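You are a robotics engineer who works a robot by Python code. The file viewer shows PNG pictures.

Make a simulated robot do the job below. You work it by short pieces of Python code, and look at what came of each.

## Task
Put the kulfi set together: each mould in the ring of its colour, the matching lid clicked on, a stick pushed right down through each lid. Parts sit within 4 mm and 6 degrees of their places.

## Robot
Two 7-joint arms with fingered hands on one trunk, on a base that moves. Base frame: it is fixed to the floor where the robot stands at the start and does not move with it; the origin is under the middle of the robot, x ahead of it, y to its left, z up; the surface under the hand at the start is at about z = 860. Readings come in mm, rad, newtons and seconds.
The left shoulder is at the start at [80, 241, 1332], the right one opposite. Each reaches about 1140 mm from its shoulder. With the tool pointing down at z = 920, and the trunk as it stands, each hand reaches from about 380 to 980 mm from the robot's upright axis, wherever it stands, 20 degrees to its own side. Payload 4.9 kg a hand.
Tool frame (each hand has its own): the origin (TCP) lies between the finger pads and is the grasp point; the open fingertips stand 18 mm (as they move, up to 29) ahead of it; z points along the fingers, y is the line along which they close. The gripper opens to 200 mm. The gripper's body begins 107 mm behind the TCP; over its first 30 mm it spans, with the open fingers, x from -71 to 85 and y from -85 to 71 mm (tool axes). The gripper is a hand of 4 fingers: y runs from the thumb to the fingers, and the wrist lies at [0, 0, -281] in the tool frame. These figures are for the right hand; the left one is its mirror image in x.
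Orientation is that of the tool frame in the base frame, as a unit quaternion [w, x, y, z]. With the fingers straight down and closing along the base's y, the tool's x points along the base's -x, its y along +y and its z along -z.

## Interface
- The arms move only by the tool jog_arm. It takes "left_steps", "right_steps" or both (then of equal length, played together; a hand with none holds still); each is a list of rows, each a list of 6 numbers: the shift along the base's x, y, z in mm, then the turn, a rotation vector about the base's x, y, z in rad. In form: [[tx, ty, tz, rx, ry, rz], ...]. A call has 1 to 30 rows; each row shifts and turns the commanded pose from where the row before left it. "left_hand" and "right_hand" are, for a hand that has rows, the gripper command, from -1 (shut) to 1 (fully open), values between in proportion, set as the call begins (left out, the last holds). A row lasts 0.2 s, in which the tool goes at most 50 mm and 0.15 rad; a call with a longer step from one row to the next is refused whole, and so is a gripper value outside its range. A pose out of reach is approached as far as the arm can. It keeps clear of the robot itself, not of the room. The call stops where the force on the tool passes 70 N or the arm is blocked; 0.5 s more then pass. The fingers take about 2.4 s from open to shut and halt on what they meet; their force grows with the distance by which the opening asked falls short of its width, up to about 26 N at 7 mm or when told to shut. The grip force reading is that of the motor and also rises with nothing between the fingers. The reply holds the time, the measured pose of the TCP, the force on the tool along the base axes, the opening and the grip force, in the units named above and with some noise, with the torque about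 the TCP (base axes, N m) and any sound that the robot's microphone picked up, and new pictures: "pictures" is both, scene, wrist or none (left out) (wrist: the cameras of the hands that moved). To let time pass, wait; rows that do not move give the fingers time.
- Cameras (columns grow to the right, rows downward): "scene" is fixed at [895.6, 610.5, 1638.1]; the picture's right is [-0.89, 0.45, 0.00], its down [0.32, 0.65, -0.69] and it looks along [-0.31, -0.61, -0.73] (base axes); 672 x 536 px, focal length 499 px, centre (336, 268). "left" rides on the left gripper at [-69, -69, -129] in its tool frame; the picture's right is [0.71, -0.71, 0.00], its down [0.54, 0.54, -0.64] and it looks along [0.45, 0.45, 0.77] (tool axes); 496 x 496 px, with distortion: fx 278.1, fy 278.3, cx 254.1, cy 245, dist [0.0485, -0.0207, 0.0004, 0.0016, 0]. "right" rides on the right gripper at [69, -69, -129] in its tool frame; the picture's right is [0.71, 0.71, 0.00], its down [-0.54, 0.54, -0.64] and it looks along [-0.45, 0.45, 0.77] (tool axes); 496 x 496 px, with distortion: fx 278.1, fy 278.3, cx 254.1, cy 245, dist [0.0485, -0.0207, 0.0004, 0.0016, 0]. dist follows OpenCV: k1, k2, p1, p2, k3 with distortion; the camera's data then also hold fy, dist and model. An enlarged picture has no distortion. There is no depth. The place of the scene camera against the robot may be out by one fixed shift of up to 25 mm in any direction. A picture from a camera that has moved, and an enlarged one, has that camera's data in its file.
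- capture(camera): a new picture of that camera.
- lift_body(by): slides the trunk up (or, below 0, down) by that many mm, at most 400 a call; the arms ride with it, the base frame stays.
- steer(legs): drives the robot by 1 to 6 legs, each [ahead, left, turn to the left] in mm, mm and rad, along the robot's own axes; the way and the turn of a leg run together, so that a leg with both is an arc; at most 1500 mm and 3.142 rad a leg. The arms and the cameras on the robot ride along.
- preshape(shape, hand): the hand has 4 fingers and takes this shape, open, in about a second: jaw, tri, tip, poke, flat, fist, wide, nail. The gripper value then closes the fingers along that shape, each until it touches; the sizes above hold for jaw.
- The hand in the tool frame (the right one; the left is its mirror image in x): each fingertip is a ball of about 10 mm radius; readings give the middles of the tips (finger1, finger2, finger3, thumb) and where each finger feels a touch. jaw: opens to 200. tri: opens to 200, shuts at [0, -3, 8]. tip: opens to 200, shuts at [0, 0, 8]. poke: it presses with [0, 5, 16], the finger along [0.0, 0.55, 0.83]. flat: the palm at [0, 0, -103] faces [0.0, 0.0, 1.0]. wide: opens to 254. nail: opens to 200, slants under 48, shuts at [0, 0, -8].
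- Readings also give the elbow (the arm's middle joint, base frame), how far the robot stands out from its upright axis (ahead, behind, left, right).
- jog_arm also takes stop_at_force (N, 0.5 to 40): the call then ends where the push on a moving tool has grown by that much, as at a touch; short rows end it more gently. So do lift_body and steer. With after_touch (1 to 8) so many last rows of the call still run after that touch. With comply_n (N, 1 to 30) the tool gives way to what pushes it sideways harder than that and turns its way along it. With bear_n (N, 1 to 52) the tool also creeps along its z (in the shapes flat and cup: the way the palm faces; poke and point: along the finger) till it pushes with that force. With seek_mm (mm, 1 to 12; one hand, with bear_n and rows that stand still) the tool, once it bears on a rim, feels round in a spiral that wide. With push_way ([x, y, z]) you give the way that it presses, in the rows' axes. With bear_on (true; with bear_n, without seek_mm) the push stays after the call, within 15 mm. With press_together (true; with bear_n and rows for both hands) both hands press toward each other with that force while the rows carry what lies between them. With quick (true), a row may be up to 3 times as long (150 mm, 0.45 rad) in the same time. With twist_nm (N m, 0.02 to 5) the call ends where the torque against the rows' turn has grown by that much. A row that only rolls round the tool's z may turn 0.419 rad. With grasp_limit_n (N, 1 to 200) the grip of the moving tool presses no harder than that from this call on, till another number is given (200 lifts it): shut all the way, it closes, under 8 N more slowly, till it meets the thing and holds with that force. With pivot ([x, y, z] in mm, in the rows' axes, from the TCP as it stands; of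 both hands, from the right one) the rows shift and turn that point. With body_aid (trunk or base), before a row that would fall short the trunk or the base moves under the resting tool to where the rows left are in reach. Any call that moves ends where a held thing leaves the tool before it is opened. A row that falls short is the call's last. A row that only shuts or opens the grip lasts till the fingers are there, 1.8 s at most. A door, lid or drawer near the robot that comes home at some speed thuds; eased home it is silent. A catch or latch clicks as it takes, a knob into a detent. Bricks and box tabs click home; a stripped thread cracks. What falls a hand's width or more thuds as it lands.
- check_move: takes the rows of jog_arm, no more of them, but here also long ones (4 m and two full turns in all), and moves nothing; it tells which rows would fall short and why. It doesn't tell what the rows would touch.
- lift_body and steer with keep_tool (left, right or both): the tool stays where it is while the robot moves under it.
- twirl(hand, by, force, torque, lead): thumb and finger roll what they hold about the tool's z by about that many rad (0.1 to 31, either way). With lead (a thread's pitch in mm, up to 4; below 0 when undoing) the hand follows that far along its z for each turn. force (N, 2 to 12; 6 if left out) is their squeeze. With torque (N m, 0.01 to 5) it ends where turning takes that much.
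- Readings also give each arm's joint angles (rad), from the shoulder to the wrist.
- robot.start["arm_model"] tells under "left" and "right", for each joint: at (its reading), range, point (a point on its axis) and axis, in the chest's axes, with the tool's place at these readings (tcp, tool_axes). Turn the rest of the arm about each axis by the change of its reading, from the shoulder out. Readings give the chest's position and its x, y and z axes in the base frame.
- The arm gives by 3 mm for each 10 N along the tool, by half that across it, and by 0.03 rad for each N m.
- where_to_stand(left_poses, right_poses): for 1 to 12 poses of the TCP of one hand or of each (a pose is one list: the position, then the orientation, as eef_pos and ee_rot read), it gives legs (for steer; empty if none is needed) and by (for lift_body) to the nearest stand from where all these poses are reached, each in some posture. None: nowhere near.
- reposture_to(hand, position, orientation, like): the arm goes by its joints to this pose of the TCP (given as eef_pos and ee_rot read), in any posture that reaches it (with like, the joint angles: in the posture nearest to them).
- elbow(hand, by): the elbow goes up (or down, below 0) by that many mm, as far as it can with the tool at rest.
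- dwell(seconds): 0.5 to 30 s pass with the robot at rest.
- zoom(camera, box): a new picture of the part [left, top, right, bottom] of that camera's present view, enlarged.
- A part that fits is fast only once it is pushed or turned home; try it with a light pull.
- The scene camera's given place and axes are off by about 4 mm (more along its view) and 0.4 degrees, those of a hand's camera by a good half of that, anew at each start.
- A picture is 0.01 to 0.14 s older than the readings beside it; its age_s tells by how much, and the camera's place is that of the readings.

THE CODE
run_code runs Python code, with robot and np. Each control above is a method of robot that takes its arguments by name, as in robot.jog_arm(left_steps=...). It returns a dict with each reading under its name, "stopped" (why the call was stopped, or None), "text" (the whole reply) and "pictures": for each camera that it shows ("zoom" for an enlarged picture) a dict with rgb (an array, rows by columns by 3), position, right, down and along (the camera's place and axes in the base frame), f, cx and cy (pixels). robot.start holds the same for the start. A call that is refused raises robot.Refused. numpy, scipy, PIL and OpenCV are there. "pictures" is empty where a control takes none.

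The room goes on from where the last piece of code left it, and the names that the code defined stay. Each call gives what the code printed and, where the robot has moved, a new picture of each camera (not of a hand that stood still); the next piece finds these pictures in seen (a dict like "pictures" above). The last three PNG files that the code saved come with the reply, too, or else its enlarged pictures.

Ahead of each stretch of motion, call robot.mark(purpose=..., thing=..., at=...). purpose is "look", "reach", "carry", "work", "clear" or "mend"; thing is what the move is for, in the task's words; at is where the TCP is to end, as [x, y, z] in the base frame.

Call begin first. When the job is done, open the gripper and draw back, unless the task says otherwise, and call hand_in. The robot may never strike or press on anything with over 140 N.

Request:
begin()

```text
The code runs in /workdir/runs/start0.
time_s: 0.0
left_eef_pos: [529.9, 254.6, 1167.4]
left_ee_rot: [-0.001, -0.001, 1.0, 0.001]
left_force: [0.1, -0.4, -0.4]
left_moment: [0.02, -0.02, 0.01]
left_finger_gap: 200.0
left_gripper_force: 0.1
left_shape: jaw
left_fingertips: [[-110.2, 0.0, 8.0], [-0.1, 110.1, 7.9], [110.9, -0.6, 7.6], [-0.5, -110.0, 8.5]]
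left_joint angles: [1.087, 1.707, -1.346, 2.215, -1.328, 1.665, -0.415]
left_elbow: [320.8, 613.7, 1401.1]
right_eef_pos: [624.7, -265.1, 1110.6]
right_ee_rot: [-0.001, -0.001, 1.0, 0.0]
right_force: [-0.2, 0.1, 0.2]
right_moment: [-0.01, 0.03, -0.02]
right_finger_gap: 199.8
right_gripper_force: 0.0
right_shape: jaw
right_fingertips: [[108.9, -0.3, 9.0], [0.1, 109.6, 7.7], [-109.1, -0.4, 8.0], [0.6, -109.3, 8.5]]
right_joint angles: [0.902, 1.288, -1.201, 1.979, 1.436, -2.012, -0.578]
right_elbow: [378.8, -554.9, 1220.0]
trunk travel left (down, up): [-350.0, 490.0]
robot x, y, heading: [-1.0, 0.3, -0.004]
stands out: [744.0, 300.0, 687.0, 648.0]
chest position: [6.3, 1.2, 1333.0]
chest axes: [[1.0, 0.0, -0.0043], [0.0, 1.0, -0.0001], [0.0043, 0.0001, 1.0]]
at 0 s; pictures: scene, right, left
```

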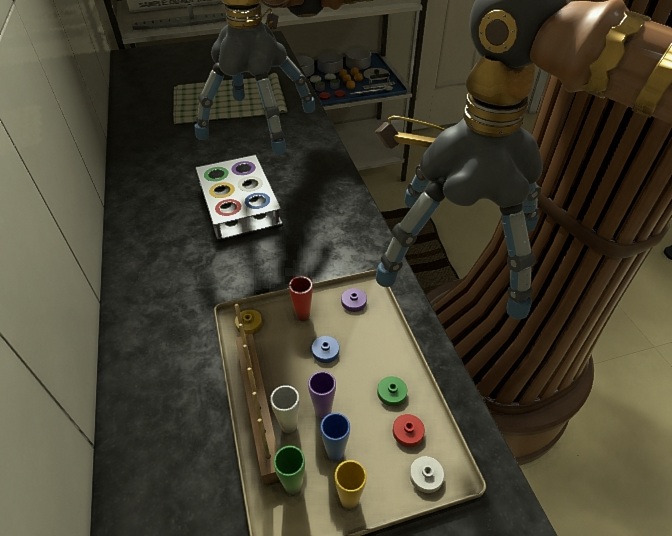

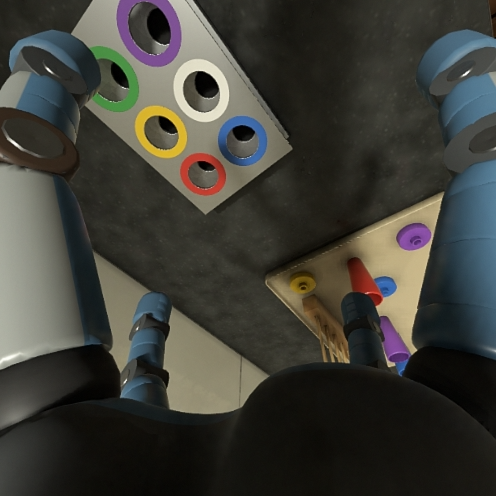

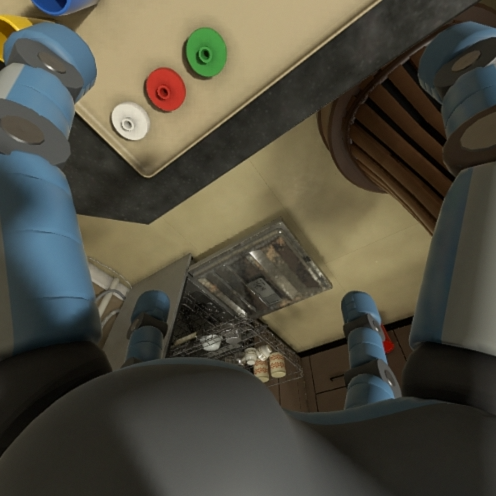

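```python
import numpy as np, cv2
from PIL import Image
print(robot.start.keys())
for k,v in robot.start['pictures'].items():
    print(k,{a:(b if a!='rgb' else b.shape) for a,b in v.items()})
print(robot.start['arm_model'])
Z={}
def zoom(cam,box,name):
    r=robot.zoom(camera=cam,box=box)
    p=r['pictures']['zoom']
    Z[name]=p
    Image.fromarray(p['rgb']).save(name+'.png')
    return p
p=zoom('scene',[200,260,500,536],'tray')
print({a:(b if a!='rgb' else b.shape) for a,b in p.items()})
p=zoom('scene',[180,140,300,250],'rack')
p=zoom('scene',[200,290,340,500],'sticks')
```

```text
dict_keys(['stopped', 'text', 'time_s', 'left_eef_pos', 'left_ee_rot', 'left_force', 'left_moment', 'left_finger_gap', 'left_gripper_force', 'left_shape', 'left_fingertips', 'left_joint angles', 'left_elbow', 'right_eef_pos', 'right_ee_rot', 'right_force', 'right_moment', 'right_finger_gap', 'right_gripper_force', 'right_shape', 'right_fingertips', 'right_joint angles', 'right_elbow', 'trunk travel left (down, up)', 'robot x, y, heading', 'stands out', 'chest position', 'chest axes', 'pictures', 'arm_model'])
scene {'position': array([ 895.6,  610.5, 1638.1]), 'right': array([-0.8945,  0.447 ,  0.    ]), 'down': array([ 0.3247,  0.6498, -0.6872]), 'along': array([-0.3072, -0.6148, -0.7264]), 'f': 499.4, 'cx': 336.0, 'cy': 268.0, 'age_s': 0.046, 'rgb': (536, 672, 3)}
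right {'position': array([ 553.2, -334.1, 1240.5]), 'right': array([-0.7064,  0.7078,  0.0009]), 'down': array([0.5427, 0.5408, 0.6426]), 'along': array([ 0.4544,  0.4544, -0.7662]), 'f': 278.1, 'cx': 254.1, 'cy': 245.0, 'fy': 278.3, 'dist': array([ 0.0485, -0.0207,  0.0004,  0.0016,  0.    ]), 'model': 'radial', 'age_s': 0.051, 'rgb': (496, 496, 3)}
left {'position': array([ 599.6,  184.3, 1296.9]), 'right': array([-0.7062, -0.708 ,  0.0014]), 'down': array([-0.5408,  0.5407,  0.6443]), 'along': array([-0.4569,  0.4542, -0.7648]), 'f': 278.1, 'cx': 254.1, 'cy': 245.0, 'fy': 278.3, 'dist': array([ 0.0485, -0.0207,  0.0004,  0.0016,  0.    ]), 'model': 'radial', 'age_s': 0.029, 'rgb': (496, 496, 3)}
{'left': {'at': [1.08786, 1.70623, -1.34635, 2.21482, -1.32907, 1.66539, -0.41574], 'range': [[-1.8675, 1.8675], [-1.15192, 2.16421], [-2.56563, 2.56563], [0.03491, 2.56563], [-2.86234, 2.86234], [-2.00713, 2.00713], [-3.00197, 3.00197]], 'point': [[73.8, 240.8, 110.8], [74.3, 240.8, 0.5], [135.9, 358.5, 18.9], [314.9, 613.4, 71.1], [404.4, 510.3, 94.0], [517.4, 254.8, 121.2], [517.9, 254.8, 51.2]], 'axis': [[-0.0043, -0.0001, 1.0], [0.8857, -0.4643, 0.0038], [-0.4595, -0.8775, -0.1372], [0.2624, 0.0135, -0.9649], [-0.4027, 0.9102, -0.0968], [0.9142, 0.4052, 0.0061], [-0.0066, -0.0003, 1.0]], 'slides': [False, False, False, False, False, False, False], 'tcp': [519.3, 254.9, -159.5], 'tool_axes': [[-1.0, -0.0014, -0.0066], [-0.0014, 1.0, 0.0002], [0.0066, 0.0003, -1.0]]}, 'right': {'at': [0.90251, 1.28893, -1.20148, 1.97938, 1.43728, -2.01271, -0.57805], 'range': [[-1.8675, 1.8675], [-1.15192, 2.16421], [-2.56563, 2.56563], [0.03491, 2.56563], [-2.86234, 2.86234], [-2.00713, 2.00713], [-3.00197, 3.00197]], 'point': [[73.8, -241.1, 110.7], [74.3, -241.1, 0.4], [154.3, -342.2, -36.6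], [373.8, -557.6, -108.4], [474.3, -478.0, -56.2], [612.0, -265.4, 64.8], [612.5, -265.4, -5.2]], 'axis': [[0.0043, 0.0001, -1.0], [-0.7849, -0.6196, -0.0035], [0.5963, -0.7539, -0.2758], [-0.1265, -0.4275, 0.8951], [0.4906, 0.7573, 0.431], [0.8376, -0.5462, 0.0063], [0.0073, -0.0004, -1.0]], 'slides': [False, False, False, False, False, False, False], 'tcp': [614.0, -265.5, -215.9], 'tool_axes': [[-1.0, -0.0002, -0.0073], [-0.0002, 1.0, -0.0004], [0.0073, -0.0004, -1.0]]}}
{'position': array([ 895.6,  610.5, 1638.1]), 'right': array([-0.8945,  0.447 ,  0.    ]), 'down': array([ 0.3247,  0.6498, -0.6872]), 'along': array([-0.3072, -0.6148, -0.7264]), 'f': 969.9, 'cx': 308.8, 'cy': 15.5, 'age_s': 0.046, 'rgb': (536, 672, 3)}
at 0 s; pictures: tray.png, rack.png, sticks.png
```

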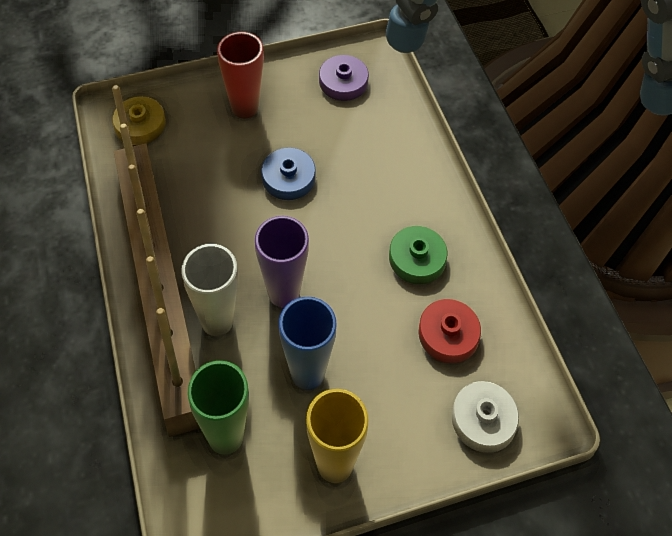

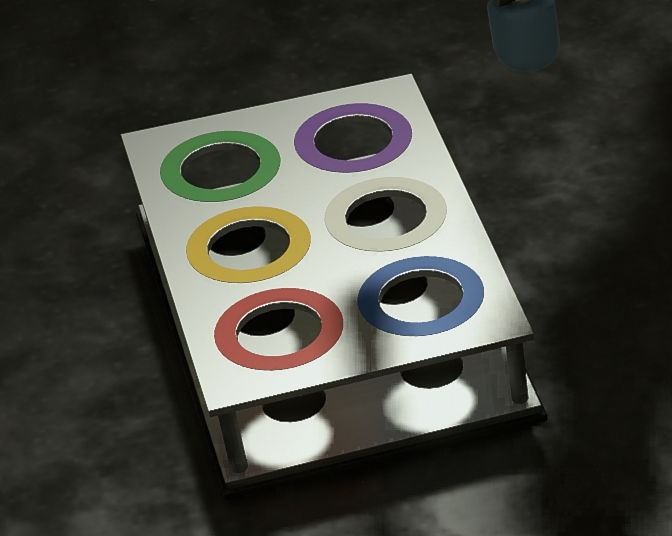

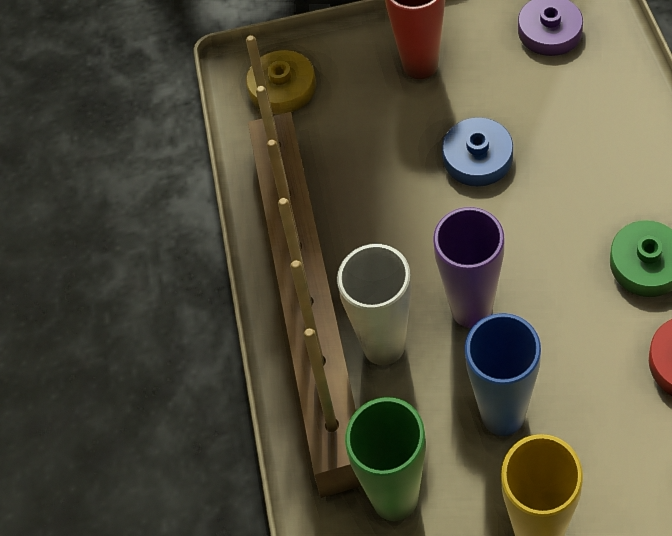

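```python
p=zoom('right',[70,0,310,230],'r_rack')
print({a:(b if a!='rgb' else b.shape) for a,b in p.items()})
p=zoom('right',[260,200,450,390],'r_tray')
p=zoom('left',[0,0,240,190],'l_tray')
```

```text
{'position': array([ 553.2, -334.1, 1240.5]), 'right': array([-0.7064,  0.7078,  0.0009]), 'down': array([0.5427, 0.5408, 0.6426]), 'along': array([ 0.4544,  0.4544, -0.7662]), 'f': 581.2, 'cx': 379.4, 'cy': 513.3, 'age_s': 0.051, 'rgb': (496, 496, 3)}
at 0 s; pictures: r_rack.png, r_tray.png, l_tray.png
```

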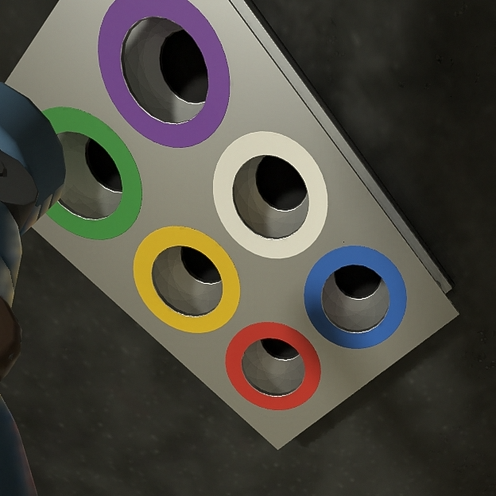

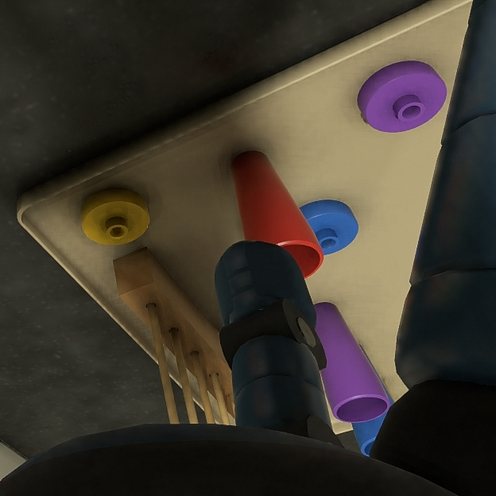

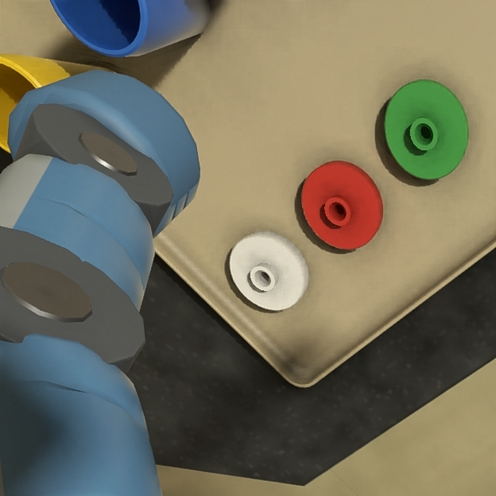

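```python
def ray(p,u,v):
    if 'dist' in p:
        K=np.array([[p['f'],0,p['cx']],[0,p.get('fy',p['f']),p['cy']],[0,0,1]])
        x,y=cv2.undistortPoints(np.array([[[u,v]]],float),K,np.array(p['dist']))[0,0]
    else:
        x,y=(u-p['cx'])/p['f'],(v-p['cy'])/p['f']
    d=p['along']+x*p['right']+y*p['down']
    return np.array(p['position'],float),d/np.linalg.norm(d)
def onz(p,u,v,z):
    o,d=ray(p,u,v); return o+d*(z-o[2])/d[2]
def proj(p,X):
    X=np.atleast_2d(X)-p['position']
    c=np.stack([X@p['right'],X@p['down'],X@p['along']],1)
    if 'dist' in p:
        K=np.array([[p['f'],0,p['cx']],[0,p.get('fy',p['f']),p['cy']],[0,0,1]])
        return cv2.projectPoints(c,np.zeros(3),np.zeros(3),K,np.array(p['dist']))[0][:,0]
    return np.stack([c[:,0]/c[:,2]*p['f']+p['cx'],c[:,1]/c[:,2]*p['f']+p['cy']],1)
def tri(rays):
    A=np.zeros((3,3));b=np.zeros(3)
    for o,d in rays:
        M=np.eye(3)-np.outer(d,d);A+=M;b+=M@o
    X=np.linalg.solve(A,b)
    return X,[ (np.eye(3)-np.outer(d,d))@(X-o) for o,d in rays]
np.set_printoptions(precision=1,suppress=True)
pairs={'ring_purple':(('rack',353,137),('r_rack',164,68)),
'ring_white':(('rack',386,214),('r_rack',270,195)),
'ring_blue':(('rack',421,296),('r_rack',355,298)),
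'ring_red':(('rack',279,329),('r_rack',273,367)),
'ring_yellow':(('rack',249,244),('r_rack',187,280)),
'corner1':(('rack',210,411),('r_rack',278,449)),
'corner2':(('rack',535,333),('r_rack',459,314)),
'lid_purple':(('tray',344,68),('r_tray',410,112)),
'lid_yellow':(('tray',137,111),('r_tray',117,233)),
'lid_green':(('tray',419,246),('l_tray',424,134)),
'lid_red':(('tray',451,323),('l_tray',336,211)),
'lid_white':(('tray',487,409),('l_tray',261,279)),
'm_purple':(('tray',282,241),('r_tray',362,409)),
}
for k,(a,b) in pairs.items():
    X,res=tri([ray(Z[a[0]],*a[1:]),ray(Z[b[0]],*b[1:])])
    print(k,X,res[0]*2)
```

```text
ring_purple [ 637.3 -394.6  918.3] [-13.5   6.5  -4.4]
ring_white [ 643.9 -329.7  917.4] [-12.9   5.8  -3.2]
ring_blue [ 650.8 -264.2  917.2] [-12.3   5.2  -2.3]
ring_red [ 717.3 -270.7  915.5] [-12.7   6.4  -4.8]
ring_yellow [ 710.2 -336.6  915.7] [-13.   7.  -6.]
corner1 [ 762.6 -230.9  914.4] [-12.2   6.5  -5.5]
corner2 [ 614.4 -216.3  918.1] [-10.2   3.7  -0.4]
lid_purple [575.7  56.9 887.4] [-5.9  1.5  1.4]
lid_yellow [779.8  17.5 886.6] [-10.9   4.7  -2.1]
lid_green [610.4 259.  874.1] [-0.8  0.5  0.1]
lid_red [624.  332.5 873.4] [ 0.1 -0.  -0. ]
lid_white [637.  405.7 873.1] [ 0.1 -0.1 -0. ]
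m_purple [731.2 243.7 952.9] [-8.6  2.8  0.5]
at 0 s; pictures: none, as the robot has not moved
```

```python
from scipy.spatial.transform import Rotation as Rot
def q2R(q): return Rot.from_quat([q[1],q[2],q[3],q[0]]).as_matrix()
def R2q(R):
    q=Rot.from_matrix(R).as_quat(); return [q[3],q[0],q[1],q[2]]
S=robot.start
def tipsW(r,h):
    return np.array(r[h+'_eef_pos'])+np.array(r[h+'_fingertips'])@q2R(r[h+'_ee_rot']).T
def draw(p,pts,name,rad=None):
    im=p['rgb'].copy()
    for X,uv in zip(np.atleast_2d(pts),proj(p,pts)):
        cv2.drawMarker(im,tuple(int(round(a)) for a in uv),(255,0,0),cv2.MARKER_CROSS,8,1)
        if rad:
            rr=rad*p['f']/((X-p['position'])@p['along'])
            cv2.circle(im,tuple(int(round(a)) for a in uv),int(round(rr)),(255,255,0),1)
    Image.fromarray(im).save(name+'.png')
p=zoom('scene',[360,160,560,330],'lh')
draw(p,tipsW(S,'left'),'lh',10)
print(proj(p,tipsW(S,'left')))
p=zoom('scene',[180,50,330,170],'rh')
draw(p,tipsW(S,'right'),'rh',10)
print(proj(p,tipsW(S,'right')))
```

```text
[[114.8 377.2]
 [505.2 470. ]
 [534.4 212.4]
 [194.3 147. ]]
[[587.  281.8]
 [461.8 458. ]
 [134.6 395.1]
 [289.  229.4]]
at 0 s; pictures: lh.png, rh.png
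```

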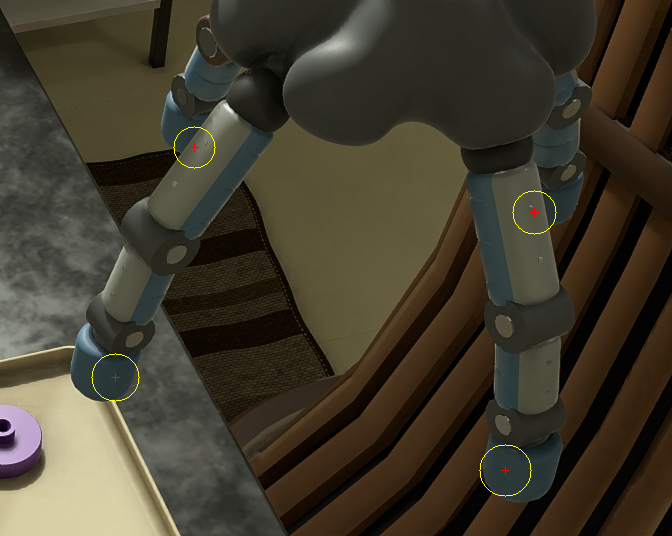

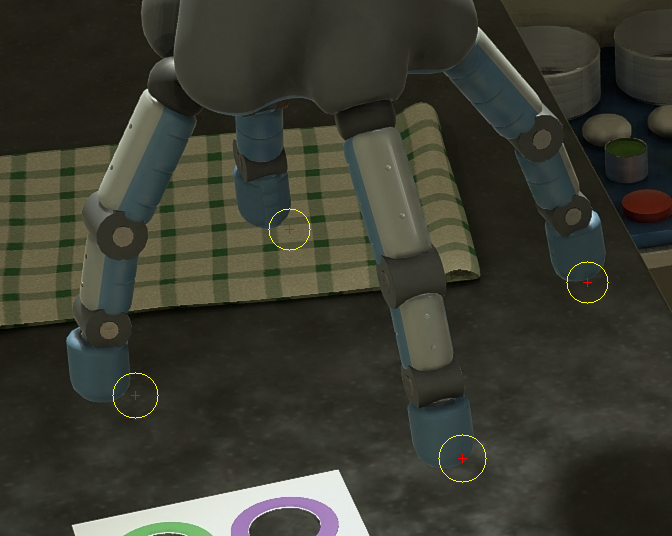

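```python
from scipy.optimize import least_squares
def adj(p,sh,rv):
    q=dict(p);R=Rot.from_rotvec(rv).as_matrix()
    q['position']=p['position']+sh
    for k in('right','down','along'): q[k]=R@p[k]
    return q
camof=lambda n: 'R' if n.startswith('r_') else 'L' if n.startswith('l_') else 'S'
names=list(pairs)
X0=np.array([tri([ray(Z[a[0]],*a[1:]),ray(Z[b[0]],*b[1:])])[0] for a,b in pairs.values()])
def res(x):
    P={'S':(x[0:3],x[3:6]/1000),'R':(x[6:9],x[9:12]/1000),'L':(x[12:15],x[15:18]/1000)}
    X=x[18:].reshape(-1,3);r=[]
    for i,k in enumerate(names):
        for n,u,v in pairs[k]:
            r+=list((proj(adj(Z[n],*P[camof(n)]),X[i])[0]-[u,v])/1.0)
    r+=list(x[0:3]/14)+list(x[3:6]/4)+list(x[6:9]/1.4)+list(x[9:12]/2.3)+list(x[12:15]/1.4)+list(x[15:18]/2.3)
    zr=X[:7,2];zl=X[7:12,2]
    r+=list((zr-zr.mean())/0.1)+list((zl-zl.mean())/0.1)
    return np.array(r)
sol=least_squares(res,np.r_[np.zeros(18),X0.ravel()])
print(sol.x[:18],sol.cost)
cov=np.linalg.inv(sol.jac.T@sol.jac);print(np.sqrt(np.diag(cov))[:24])
for k,X in zip(names,sol.x[18:].reshape(-1,3)):print(k,X)
```

```text
[-14.3 -18.9 -22.6  -0.5  -0.1  -4.    0.5  -0.4   0.3  -0.7  -0.    0.3
  -0.4   0.6  -0.1   0.6   0.4   0.2] 5.99276427790513
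[3.3 3.9 3.8 2.8 3.1 2.1 1.2 1.4 1.3 2.2 2.1 1.8 1.2 1.4 1.3 2.3 2.2 2.2
 1.4 1.8 2.5 1.4 1.6 2.5]
ring_purple [ 631.7 -392.4  915. ]
ring_white [ 638.4 -327.4  915. ]
ring_blue [ 645.5 -262.   915. ]
ring_red [ 710.6 -268.6  915. ]
ring_yellow [ 703.4 -333.8  915. ]
corner1 [ 754.8 -229.2  915. ]
corner2 [ 609.8 -214.1  915.1]
lid_purple [573.1  56.1 889. ]
lid_yellow [772.4  15.5 889. ]
lid_green [609.1 257.7 889. ]
lid_red [622.5 328.1 889. ]
lid_white [635.1 398.1 889. ]
m_purple [725.6 237.9 956.3]
at 0 s; pictures: none, as the robot has not moved
```

```python
SS=(sol.x[0:3].copy(),sol.x[3:6]/1000)
zoom('scene',[375,405,475,500],'s_lids1')
zoom('scene',[260,425,380,520],'s_m1')
zoom('scene',[225,290,345,390],'s_st1')
```

```text
at 0 s; pictures: s_lids1.png, s_m1.png, s_st1.png
```

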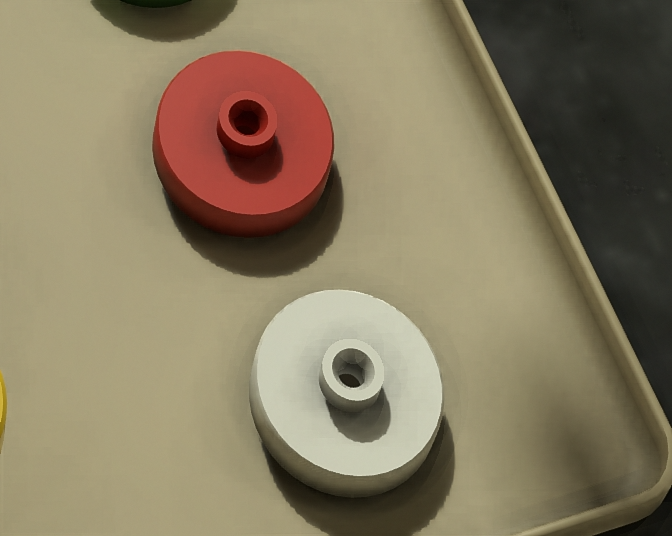

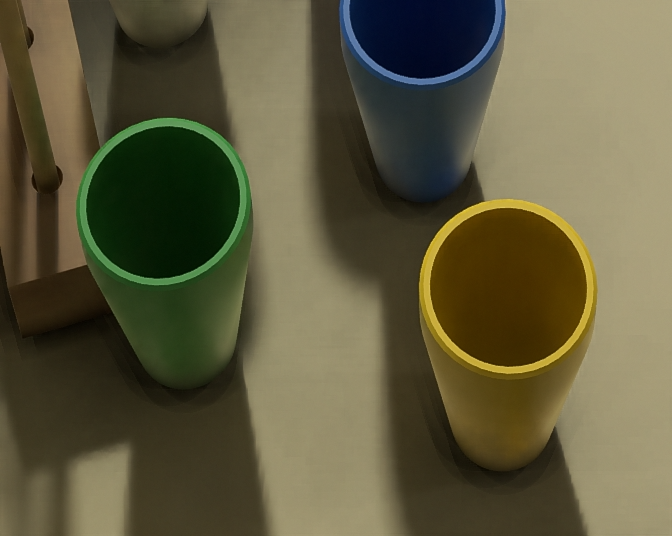

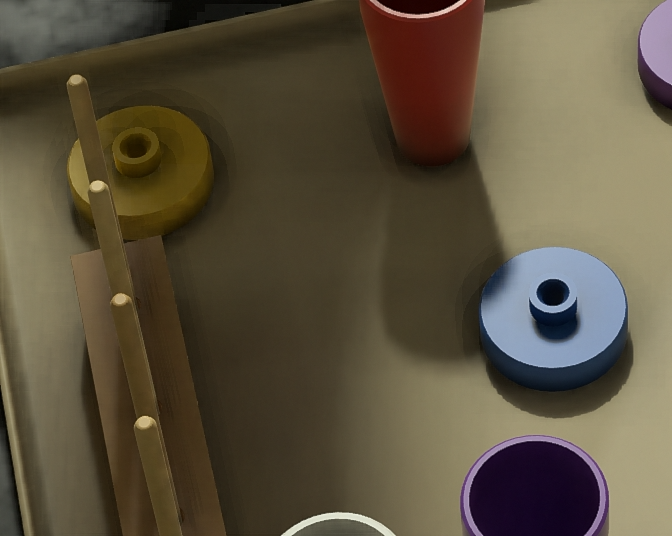

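```python
zoom('scene',[240,360,360,460],'s_m2')
zoom('scene',[280,268,385,370],'s_l2')
zoom('right',[385,205,445,265],'r_lid')
```

```text
at 0 s; pictures: s_m2.png, s_l2.png, r_lid.png
```

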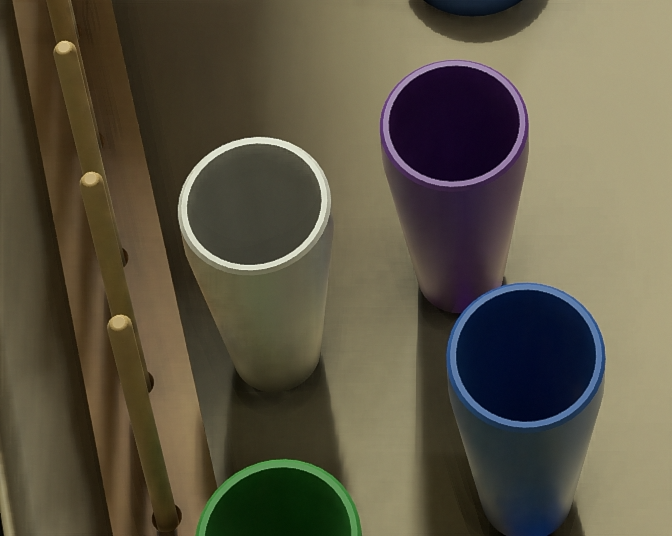

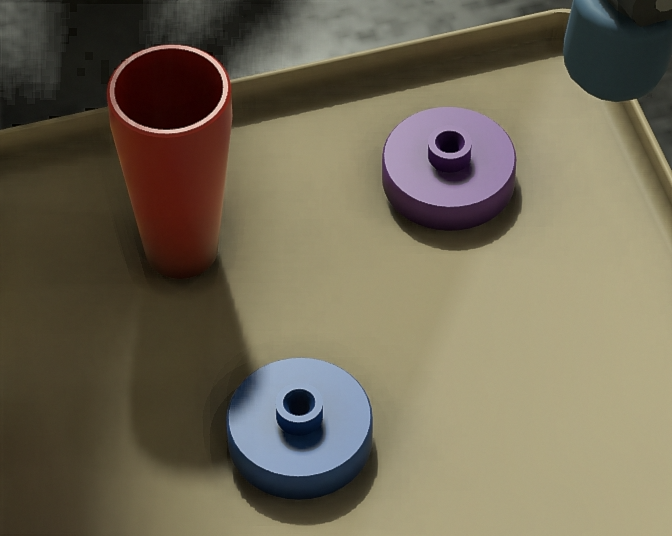

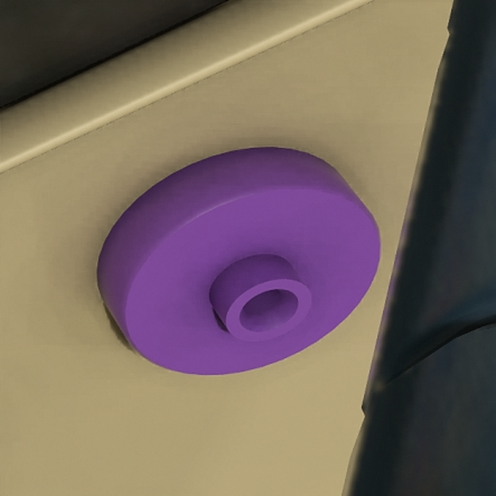

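```python
from scipy.ndimage import map_coordinates, gaussian_filter
def SC(n): return adj(Z[n],*SS)
def circ(c,r,n=72,a0=0,a1=2*np.pi):
    a=np.linspace(a0,a1,n,endpoint=False)
    return np.array(c)+r*np.stack([np.cos(a),np.sin(a),0*a],1)
def drawc(p,circs,name,pts=None,scale=1):
    im=p['rgb'].copy()
    if scale!=1: im=cv2.resize(im,None,fx=scale,fy=scale,interpolation=cv2.INTER_CUBIC)
    for c,r in circs:
        for uv in proj(p,circ(c,r,40)):
            cv2.circle(im,tuple(int(round(a)) for a in (uv+0.5)*scale-0.5),1,(255,0,255),-1)
    if pts is not None:
        for uv in proj(p,pts): cv2.drawMarker(im,tuple(int(round(a)) for a in (uv+0.5)*scale-0.5),(0,255,255),cv2.MARKER_CROSS,8,1)
    Image.fromarray(im).save(name+'.png')
def edgepts(p,c,r,w=1.0,n=90,sig=0.8):
    # strongest radial colour edge within +-w mm of the circle
    im=gaussian_filter(p['rgb'].astype(float),(sig,sig,0))
    ts=np.linspace(-w,w,41);out=[]
    H,W=im.shape[:2]
    for a in np.linspace(0,2*np.pi,n,endpoint=False):
        e=np.array([np.cos(a),np.sin(a),0])
        uv=proj(p,np.array(c)+np.outer(r+ts,e))
        if uv.min()<1 or uv[:,0].max()>W-2 or uv[:,1].max()>H-2: continue
        v=np.stack([map_coordinates(im[:,:,k],[uv[:,1],uv[:,0]],order=1) for k in range(3)],1)
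        g=np.linalg.norm(np.gradient(v,axis=0),axis=1)
        g=gaussian_filter(g,1.0)
        i=g.argmax()
        if 1<i<39 and g[i]>0.3: out.append(uv[i])
    return np.array(out)
def fitc(p,c,r,ws=(1.5,0.8),fixr=False):
    c=np.array(c,float)
    for w in ws:
        uv=edgepts(p,c,r,w)
        P=np.array([onz(p,u,v,c[2]) for u,v in uv])
        f=lambda x: np.hypot(P[:,0]-x[0],P[:,1]-x[1])-(r if fixr else x[2])
        s=least_squares(f,[c[0],c[1],r],loss='cauchy',f_scale=0.15)
        c[:2]=s.x[:2]
        if not fixr: r=s.x[2]
    return c,r,np.mean(abs(f(s.x))<0.25),len(P)
np.set_printoptions(precision=2,suppress=True)
# moulds: inner rim
mp={'green':('s_m1',165,201),'yellow':('s_m1',509,286),'white':('s_m2',254,203),'purple':('s_m2',454,123),'blue':('s_m2',526,355),'red':('s_l2',170,88)}
M={}
for k,(n,u,v) in mp.items():
    p=SC(n);c=onz(p,u,v,956.3)
    out=fitc(p,c,18.5,ws=(1.2,0.8,0.6));M[k]=out[0]
    print(k,out)
p=SC('s_m1')
drawc(p,[(M[k],r) for k in M for r in (22,)]+[(np.r_[M[k][:2],865],13) for k in M],'o1')
p=SC('s_lids1')
c=onz(p,352,368,889);print(c,fitc(p,c,8))
c2=onz(p,349,383,881);print(c2,fitc(p,c2,24.5))
drawc(p,[(c,8),(c,5),(c-[0,0,8],24.5),(c-[0,0,24],24.5)],'o2')
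```

```text
green (array([815.12, 321.25, 956.3 ]), np.float64(18.23605580962386), np.float64(1.0), 90)
yellow (array([751.18, 375.85, 956.3 ]), np.float64(18.25216478542547), np.float64(1.0), 90)
white (array([784.64, 233.37, 956.3 ]), np.float64(18.234488483250292), np.float64(1.0), 90)
purple (array([725.34, 235.52, 956.3 ]), np.float64(18.202061175484168), np.float64(1.0), 90)
blue (array([738.26, 305.67, 956.3 ]), np.float64(18.23081255973597), np.float64(1.0), 90)
red (array([674.31,  42.49, 956.3 ]), np.float64(18.174070516228987), np.float64(1.0), 90)
[634.6  397.38 889.  ] (array([634.56, 397.7 , 889.  ]), np.float64(7.914540545889924), np.float64(1.0), 90)
[634.75 398.12 881.  ] (array([634.45, 397.43, 881.  ]), np.float64(23.90066979598201), np.float64(0.898876404494382), 89)
at 0 s; pictures: o1.png, o2.png
```

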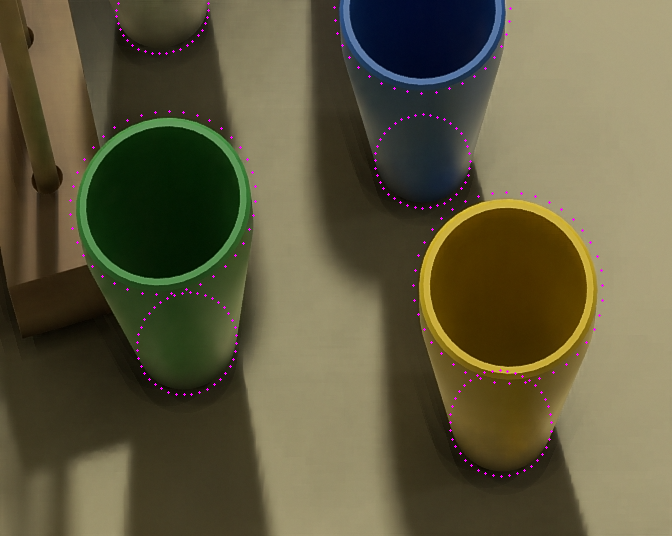

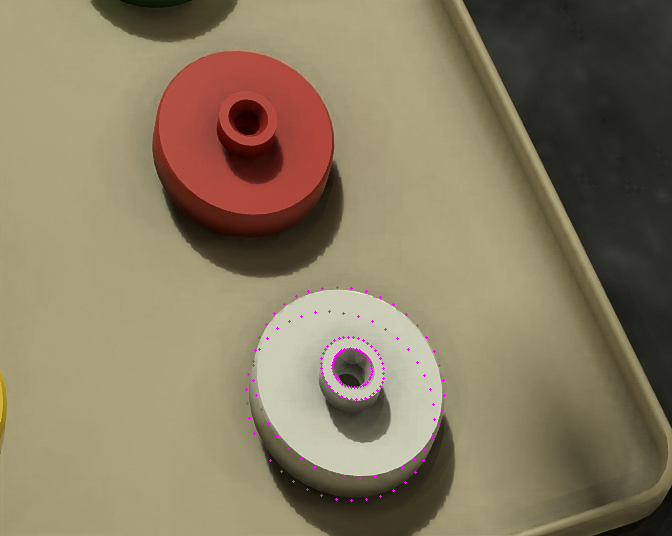

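```python
zoom('scene',[350,360,450,450],'s_lids3')
lp={'white':('s_lids1',352,368),'red':('s_lids1',247,118),'blue':('s_l2',299,404),'purple':('s_l2',449,145),'yellow':('s_st1',136,146)}
p0=adj(S['pictures']['scene'],*SS)
L={}
for k,(n,u,v) in lp.items():
    p=SC(n);c=onz(p,u,v,889);out=fitc(p,c,7.9,ws=(1.0,0.6));L[k]=out[0];print(k,out, fitc(p,out[0]-[0,0,8],23.9,ws=(1,0.6)))
p=SC('s_lids3');out=fitc(p,[609.1,257.7,889],7.9,ws=(1.0,0.6));L['green']=out[0];print(out)
rp={'purple':(353,137),'white':(386,214),'blue':(421,296),'red':(279,329),'yellow':(249,244),'green':(220,166)}
RG={}
p=SC('rack')
for k,(u,v) in rp.items():
    out=fitc(p,onz(p,u,v,915),26.5,ws=(2,1,0.6));RG[k]=out[0];print(k,out,fitc(p,out[0],17.5,ws=(2,1,0.6))[1])
    print('   R', fitc(Z['r_rack'],out[0],26.5,ws=(2.5,1,0.6)))
p=SC('sticks')
tops=[(251,39),(261,89),(272,143),(284,201),(296,264),(309,332)]
hole=onz(SC('s_m1'),47,178,895);print(hole)
for z in (985,995,1005,1015):
    print(z,onz(p,*tops[-1],z))
for z in (885,890,895,900):
    print(z,onz(SC('s_m1'),47,178,z))
print(onz(SC('s_m1'),22,336,865.5),[onz(SC('s_m1'),8,285,z) for z in (885,890,895,900,905)])
```

```text
white (array([634.56, 397.7 , 889.  ]), np.float64(7.910889912999878), np.float64(1.0), 90) (array([634.45, 397.43, 881.  ]), np.float64(23.900847284926847), np.float64(0.9318181818181818), 88)
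red (array([621.66, 327.63, 889.  ]), np.float64(7.912815249577752), np.float64(1.0), 90) (array([621.53, 327.45, 881.  ]), np.float64(23.851562766943914), np.float64(0.7906976744186046), 86)
blue (array([671.21, 133.66, 889.  ]), np.float64(7.875469576266614), np.float64(1.0), 59) (array([671.21, 133.52, 881.  ]), np.float64(23.726540934359893), np.float64(0.9444444444444444), 90)
purple (array([572.73,  56.09, 889.  ]), np.float64(7.901825571244007), np.float64(1.0), 53) (array([572.67,  56.01, 881.  ]), np.float64(23.71540459533424), np.float64(0.9888888888888889), 90)
yellow (array([772.18,  14.82, 889.  ]), np.float64(7.925200939277643), np.float64(0.9550561797752809), 89) (array([772.14,  14.8 , 881.  ]), np.float64(23.77589793905936), np.float64(0.8666666666666667), 75)
(array([608.73, 257.59, 889.  ]), np.float64(7.9044965072726745), np.float64(1.0), 90)
purple (array([ 631.9 , -392.75,  915.  ]), np.float64(28.78031166892078), np.float64(0.896551724137931), 87) 18.715772607249345
   R (array([ 632.01, -390.56,  915.  ]), np.float64(28.654441544392974), np.float64(1.0), 72)
white (array([ 638.78, -327.67,  915.  ]), np.float64(28.865044210909048), np.float64(0.9529411764705882), 85) 18.785977529681617
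   R (array([ 638.79, -325.74,  915.  ]), np.float64(28.58006370081411), np.float64(0.9666666666666667), 90)
blue (array([ 645.56, -262.8 ,  915.  ]), np.float64(28.695547913259837), np.float64(0.8651685393258427), 89) 18.745538664667325
   R (array([ 645.61, -260.75,  915.  ]), np.float64(28.638306645458538), np.float64(0.9333333333333333), 90)
red (array([ 710.56, -269.55,  915.  ]), np.float64(28.697478451577346), np.float64(0.8555555555555555), 90) 18.783789746669132
   R (array([ 710.5 , -267.61,  915.  ]), np.float64(28.61517663384946), np.float64(0.9), 90)
yellow (array([ 703.75, -334.47,  915.  ]), np.float64(28.795157323833866), np.float64(0.9213483146067416), 89) 18.721606262868278
   R (array([ 703.68, -332.59,  915.  ]), np.float64(28.555885274911443), np.float64(0.9333333333333333), 90)
green (array([ 696.93, -399.5 ,  915.  ]), np.float64(28.80082022932858), np.float64(0.875), 88) 18.726264439291405
   R (array([ 695.8 , -397.43,  915.  ]), np.float64(27.782169870451657), np.float64(0.7714285714285715), 35)
[833.64 277.   895.  ]
985 [832.14 264.33 985.  ]
995 [832.92 269.52 995.  ]
1005 [ 833.7   274.71 1005.  ]
1015 [ 834.48  279.91 1015.  ]
885 [832.98 272.63 885.  ]
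890 [833.31 274.82 890.  ]
895 [833.64 277.   895.  ]
900 [833.98 279.18 900.  ]
[852.96 300.4  865.5 ] [array([852.27, 294.29, 885.  ]), array([852.47, 296.33, 890.  ]), array([852.67, 298.36, 895.  ]), array([852.86, 300.4 , 900.  ]), array([853.06, 302.43, 905.  ])]
at 0 s; pictures: s_lids3.png
```

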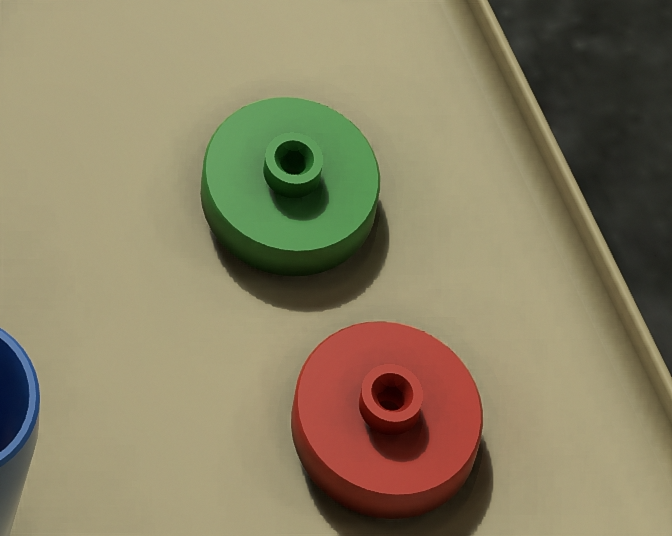

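```python
p=SC('sticks')
ST=[onz(p,*t,1013) for t in tops]
print(np.array(ST))
p0=adj(S['pictures']['scene'],*SS)
print('wall',onz(p0,93,500,860),onz(p0,108,70,860))
print('edge',onz(p0,556,533,860),onz(p0,330,125,860))
p=SC('tray')
print('tray',[onz(p,*t,880) for t in [(74,90),(392,17),(600,450),(145,535)]])
p=SC('s_st1');print('block',onz(p,72,256,900),onz(p,161,236,900))
p=SC('rack');print('rack',onz(p,210,411,915),[onz(p,226,485,z) for z in (865,870,875)],[onz(p,226,493,z) for z in (860,865,870)])
R0=np.diag([-1.,1,-1])
def Ryaw(d): return Rot.from_euler('z',d,degrees=True).as_matrix()@R0
def pose(P,d): return list(map(float,P))+list(map(float,R2q(Ryaw(d))))
def chk(h,P,d,r=None):
    r=r or S
    dp=np.array(P)-np.array(r[h+'_eef_pos']); rv=Rot.from_matrix(Ryaw(d)@q2R(r[h+'_ee_rot']).T).as_rotvec()
    o=robot.check_move(**{h+'_steps':[list(map(float,dp))+list(map(float,rv))]})
    return o['text']
print(chk('left',[697,-400,945],39))
print(chk('left',[697,-400,945],-51))
print(chk('right',[815,321,945],39))
for h,d in (('left',39),('left',-51),('right',39),('right',-51)):
    ps=[pose(P,d) for P in ([697,-400,945],[697,-400,1120],[632,-392,945],[815,321,945],[834,279,1080],[751,376,945],[635,398,885],[573,56,885],[573,56,1050])]
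    print(h,d,robot.where_to_stand(**{h+'_poses':ps})['text'])
```

```text
[[ 797.95   83.94 1013.  ]
 [ 805.11  122.65 1013.  ]
 [ 812.23  161.7  1013.  ]
 [ 819.25  200.75 1013.  ]
 [ 826.81  239.85 1013.  ]
 [ 834.33  278.87 1013.  ]]
wall [1081.42  207.13  860.  ] [  828.38 -1202.18   860.  ]
edge [514.94 542.12 860.  ] [ 320.97 -557.34  860.  ]
tray [array([816.82, -44.07, 880.  ]), array([491.3 ,  10.84, 880.  ]), array([574.85, 457.73, 880.  ]), array([892.43, 361.22, 880.  ])]
block [807.68  57.41 900.  ] [779.08  62.93 900.  ]
rack [ 754.74 -229.33  915.  ] [array([ 754.3 , -236.38,  865.  ]), array([ 755.14, -230.87,  870.  ]), array([ 755.99, -225.35,  875.  ])] [array([ 755.05, -236.83,  860.  ]), array([ 755.89, -231.35,  865.  ]), array([ 756.72, -225.86,  870.  ])]
left hand would fall short: row 1 (row 1: the arm would meet the other arm; short by 259.0 mm and 0.244 rad; no clear posture reaches the last pose from here; it does with the base 0.0 mm ahead and -200.0 to the left and the trunk moved by -150.0; with body_aid the robot looks for a place from which the rows are in reach)
left fingertips at the last pose, as now bent (base frame): [[781.0, -330.0, 938.0], [626.0, -314.0, 938.0], [610.0, -469.0, 938.0], [764.0, -485.0, 938.0]]
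left hand would fall short: row 1 (row 1: the arm would meet the other arm; short by 259.0 mm and 0.332 rad; no clear posture reaches the last pose from here; it does with the base 0.0 mm ahead and -200.0 to the left and the trunk moved by -150.0; with body_aid the robot looks for a place from which the rows are in reach)
left fingertips at the last pose, as now bent (base frame): [[764.0, -485.0, 938.0], [781.0, -330.0, 938.0], [626.0, -314.0, 938.0], [610.0, -469.0, 938.0]]
right hand would fall short: row 1 (row 1: the arm is stretched; short by 79.0 mm and 0.087 rad; no clear posture reaches the last pose from here; it does with the base 141.0 mm ahead and 141.0 to the left; it does with the tool turned by [0.332, -0.401, 0.0] rad about the base axes; with body_aid the robot looks for a place from which the rows are in reach)
right fingertips at the last pose, as now bent (base frame): [[728.0, 252.0, 938.0], [744.0, 406.0, 938.0], [897.0, 389.0, 938.0], [882.0, 235.0, 938.0]]
left 39 legs: [[75.0, -150.0, 0.0], [0.0, 0.0, -0.262]]
by: 0.0
left -51 legs: [[75.0, -150.0, 0.0], [0.0, 0.0, -0.262]]
by: 0.0
right 39 legs: [[75.0, 75.0, 0.0], [0.0, 0.0, 0.524]]
by: 0.0
right -51 legs: [[75.0, 75.0, 0.0], [0.0, 0.0, 0.524]]
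by: 0.0
at 0 s; pictures: scene
```

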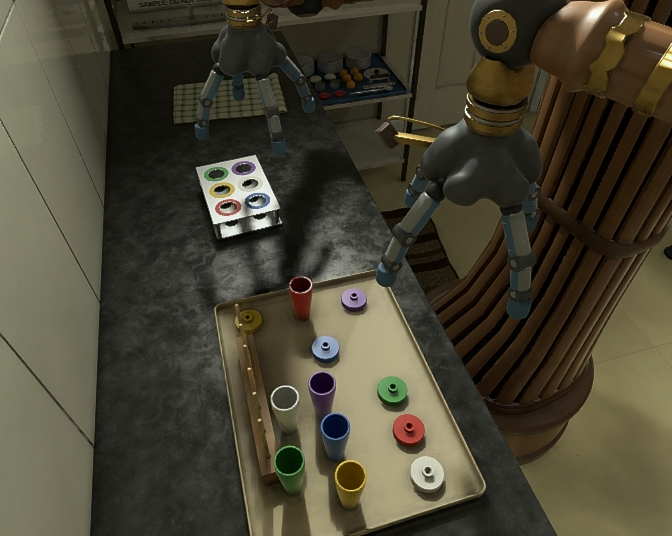

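```python
pl=S['pictures']['left']
print('counter',onz(pl,150,222,860),onz(pl,78,214,860),onz(pl,450,0,860))
for z in (0,150,300): print('door',z,[onz(pl,*t,z) for t in [(283,222),(333,287),(190,270)]])
print('base', [onz(pl,*t,50) for t in [(320,120),(345,172),(400,195)]])
AM=S['arm_model']
def fk(h,q):
    m=AM[h];R=np.eye(3);t=np.zeros(3);pts=[]
    for i in range(7):
        a=np.array(m['axis'][i]);a=a/np.linalg.norm(a);p=np.array(m['point'][i])
        pts.append(R@p+t)
        Ri=Rot.from_rotvec(a*(q[i]-m['at'][i])).as_matrix()
        t=R@(p-Ri@p)+t;R=R@Ri
    return R@np.array(m['tcp'])+t,R@np.array(m['tool_axes']).T,pts
def ik(h,P,Rw,base,q0=None):
    bx,by,th,zc=base
    Rb=Rot.from_euler('z',th).as_matrix()
    Pc=Rb.T@(np.array(P)-[bx,by,zc])-[6.3,0,0];Rc=Rb.T@Rw
    rg=np.array(AM[h]['range']);mid=rg.mean(1);half=(rg[:,1]-rg[:,0])/2
    q0=np.clip(AM[h]['at'] if q0 is None else q0,rg[:,0]+.01,rg[:,1]-.01)
    def f(q):
        p,R,_=fk(h,q)
        return np.r_[p-Pc,300*Rot.from_matrix(R@Rc.T).as_rotvec(),0.5*((q-mid)/half)**3]
    s=least_squares(f,q0,bounds=(rg[:,0],rg[:,1]))
    return s.x,np.linalg.norm(s.fun[:6]),np.max(abs(s.x-mid)/half)
tests=[([697,-400,945],-51),([697,-400,1160],-51),([632,-392,945],-51),([645,-262,1160],-51),([815,321,945],-51),([834,279,1160],-55),([751,376,945],-51),([635,398,885],-55),([573,56,885],-55),([573,56,1050],-55),([772,15,885],-55)]
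for base in [(50,130,0.45,1333),(50,130,0.45,1433),(40,120,0.5,1400),(40,170,0.4,1400)]:
    print(base)
    for P,d in tests:
        q,e,m=ik('right',P,Ryaw(d),base);print('  ',P,q,round(e,1),round(m,2))
```

```text
counter [519.88 543.88 860.  ] [622.58 621.57 860.  ] [441.41  21.1  860.  ]
door 0 [array([-170.34,  717.25,    0.  ]), array([-832.03,  836.31,    0.  ]), array([ -29.02, 1404.49,    0.  ])]
door 150 [array([-81.29, 655.61, 150.  ]), array([-666.45,  760.9 ,  150.  ]), array([  43.69, 1263.37,  150.  ])]
door 300 [array([  7.76, 593.97, 300.  ]), array([-500.86,  685.49,  300.  ]), array([ 116.39, 1122.24,  300.  ])]
base [array([146.44, 241.72,  50.  ]), array([-129.42,  297.07,   50.  ]), array([-431.13,  173.54,   50.  ])]
(50, 130, 0.45, 1333)
   [697, -400, 945] [ 1.87  0.93 -1.2   1.78  0.96 -2.01 -0.57] 10.3 1.0
   [697, -400, 1160] [ 1.87  1.4  -1.17  1.81  1.49 -2.01 -0.34] 4.0 1.0
   [632, -392, 945] [ 1.87  2.   -2.22  1.99  1.78 -0.84 -0.33] 0.0 1.0
   [645, -262, 1160] [ 1.87  1.42 -1.21  2.16  1.65 -1.96  0.05] 0.0 1.0
   [815, 321, 945] [ 0.57  1.45 -1.67  1.43  1.47 -1.45  0.64] 0.0 0.72
   [834, 279, 1160] [ 0.65  1.72 -1.52  1.45  1.72 -1.64  0.65] 0.0 0.82
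   [751, 376, 945] [ 0.49  1.46 -1.69  1.51  1.47 -1.45  0.8 ] 0.0 0.72
   [635, 398, 885] [ 0.44  1.38 -1.77  1.7   1.36 -1.4   1.13] 0.0 0.7
   [573, 56, 885] [ 1.25  1.48 -2.02  2.38  1.18 -1.33  1.03] 0.0 0.85
   [573, 56, 1050] [ 1.29  1.65 -1.62  2.47  1.59 -1.48  1.02] 0.0 0.93
   [772, 15, 885] [ 1.23  1.43 -1.84  1.88  1.35 -1.36  0.53] 0.0 0.72
(50, 130, 0.45, 1433)
   [697, -400, 945] [ 1.8   1.67 -2.16  1.73  1.58 -0.98 -0.33] 0.0 0.96
   [697, -400, 1160] [ 1.87  1.19 -1.21  1.82  1.27 -2.01 -0.41] 9.1 1.0
   [632, -392, 945] [ 1.84  1.79 -2.28  1.9   1.57 -0.84 -0.25] 0.0 0.99
   [645, -262, 1160] [ 1.87  1.2  -1.31  2.18  1.39 -2.01 -0.01] 8.0 1.0
   [815, 321, 945] [ 0.55  1.29 -1.69  1.34  1.32 -1.4   0.59] 0.0 0.7
   [834, 279, 1160] [ 0.66  1.61 -1.61  1.48  1.61 -1.54  0.66] 0.0 0.77
   [751, 376, 945] [ 0.47  1.29 -1.71  1.42  1.32 -1.4   0.76] 0.0 0.7
   [635, 398, 885] [ 0.44  1.19 -1.79  1.58  1.19 -1.37  1.07] 0.0 0.7
   [573, 56, 885] [ 1.25  1.33 -2.17  2.24  0.99 -1.29  0.99] 0.0 0.85
   [573, 56, 1050] [ 1.26  1.57 -1.88  2.44  1.33 -1.38  1.04] 0.0 0.9
   [772, 15, 885] [ 1.23  1.26 -1.91  1.77  1.19 -1.32  0.48] 0.0 0.74
(40, 120, 0.5, 1400)
   [697, -400, 945] [ 1.84  1.74 -2.15  1.77  1.64 -0.98 -0.33] 0.0 0.99
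   [697, -400, 1160] [ 1.87  1.29 -1.21  1.77  1.35 -2.01 -0.38] 26.3 1.0
   [632, -392, 945] [ 1.87  1.89 -2.3   1.93  1.66 -0.79 -0.27] 0.0 1.0
   [645, -262, 1160] [ 1.87  1.28 -1.27  2.15  1.48 -2.01  0.04] 19.4 1.0
   [815, 321, 945] [ 0.61  1.35 -1.69  1.37  1.37 -1.42  0.61] 0.0 0.71
   [834, 279, 1160] [ 0.7   1.65 -1.58  1.47  1.65 -1.57  0.66] 0.0 0.78
   [751, 376, 945] [ 0.53  1.35 -1.71  1.45  1.37 -1.41  0.77] 0.0 0.7
   [635, 398, 885] [ 0.49  1.26 -1.79  1.62  1.25 -1.38  1.09] 0.0 0.7
   [573, 56, 885] [ 1.28  1.4  -2.14  2.29  1.05 -1.29  1.02] 0.0 0.83
   [573, 56, 1050] [ 1.32  1.6  -1.8   2.45  1.42 -1.4   1.03] 0.0 0.91
   [772, 15, 885] [ 1.27  1.33 -1.9   1.81  1.25 -1.32  0.51] 0.0 0.74
(40, 170, 0.4, 1400)
   [697, -400, 945] [ 1.87  0.98 -1.36  1.66  0.98 -1.79 -0.62] 0.0 1.0
   [697, -400, 1160] [ 1.87  1.46 -1.38  1.73  1.49 -1.78 -0.43] 0.0 1.0
   [632, -392, 945] [ 1.84  1.76 -2.17  1.83  1.62 -0.95 -0.37] 0.0 0.99
   [645, -262, 1160] [ 1.87  1.41 -1.37  2.1   1.53 -1.83 -0.07] 0.0 1.0
   [815, 321, 945] [ 0.56  1.35 -1.69  1.37  1.37 -1.42  0.56] 0.0 0.71
   [834, 279, 1160] [ 0.65  1.65 -1.58  1.47  1.65 -1.57  0.6 ] 0.0 0.78
   [751, 376, 945] [ 0.49  1.35 -1.71  1.47  1.37 -1.41  0.73] 0.0 0.7
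   [635, 398, 885] [ 0.46  1.26 -1.8   1.66  1.24 -1.38  1.05] 0.0 0.7
   [573, 56, 885] [ 1.27  1.39 -2.12  2.27  1.07 -1.29  0.91] 0.0 0.83
   [573, 56, 1050] [ 1.31  1.6  -1.79  2.43  1.42 -1.4   0.92] 0.0 0.89
   [772, 15, 885] [ 1.21  1.31 -1.87  1.76  1.25 -1.34  0.41] 0.0 0.73
at 0 s; pictures: none, as the robot has not moved
```

```python
def margin(base,verbose=False):
    ms=[]
    for P,d in tests:
        best=None
        for q0 in ([1.2,1.45,-1.7,1.8,1.45,-1.45,0.2],):
            q,e,m=ik('right',P,Ryaw(d),base,q0)
        ms.append(m+e*0.05)
        if verbose: print('  ',P,q,round(e,1),round(m,2))
    return max(ms)
out=[]
for bx,by in [(0,100),(0,150),(40,60),(40,100),(40,150),(80,60),(80,100),(80,150),(0,60)]:
    for th in (0,0.1,0.2,0.3):
        out.append((margin((bx,by,th,1333)),bx,by,th))
out.sort()
for o in out[:15]:print(o)
margin((*out[0][1:],1333),True)
```

```text
(np.float64(0.830056938840465), 80, 150, 0)
(np.float64(0.8322504239302091), 40, 150, 0.1)
(np.float64(0.8351710342648544), 80, 60, 0.1)
(np.float64(0.8358899549023999), 80, 100, 0)
(np.float64(0.8366015513715829), 80, 100, 0.1)
(np.float64(0.8384182642390863), 40, 100, 0.1)
(np.float64(0.8386580281332169), 40, 150, 0)
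(np.float64(0.8412569275529502), 0, 100, 0.2)
(np.float64(0.8418991706162291), 0, 150, 0.1)
(np.float64(0.8423311756186203), 80, 60, 0)
(np.float64(0.8453449698376545), 40, 60, 0.1)
(np.float64(0.8468534175588254), 40, 100, 0)
(np.float64(0.848769249804168), 0, 60, 0.2)
(np.float64(0.8510100785537965), 0, 100, 0.1)
(np.float64(0.8519584076985334), 0, 150, 0)
   [697, -400, 945] [ 1.34  1.5  -1.74  1.71  1.48 -1.41 -0.3 ] 0.0 0.72
   [697, -400, 1160] [ 1.35  1.73 -1.49  1.71  1.74 -1.63 -0.31] 0.0 0.81
   [632, -392, 945] [ 1.46  1.54 -1.79  1.9   1.47 -1.37 -0.23] 0.0 0.78
   [645, -262, 1160] [ 1.32  1.73 -1.44  2.03  1.78 -1.62  0.05] 0.0 0.81
   [815, 321, 945] [-0.04  1.42 -1.6   1.08  1.46 -1.48  0.44] 0.0 0.74
   [834, 279, 1160] [ 0.03  1.71 -1.53  1.1   1.68 -1.67  0.47] 0.0 0.83
   [751, 376, 945] [-0.1   1.43 -1.62  1.18  1.47 -1.47  0.61] 0.0 0.73
   [635, 398, 885] [-0.1   1.36 -1.7   1.44  1.38 -1.42  0.95] 0.0 0.71
   [573, 56, 885] [ 0.7   1.42 -1.91  2.19  1.25 -1.39  0.93] 0.0 0.75
   [573, 56, 1050] [ 0.72  1.64 -1.62  2.27  1.6  -1.49  0.94] 0.0 0.77
   [772, 15, 885] [ 0.64  1.38 -1.76  1.66  1.37 -1.4   0.45] 0.0 0.7
at 0 s; pictures: none, as the robot has not moved
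```

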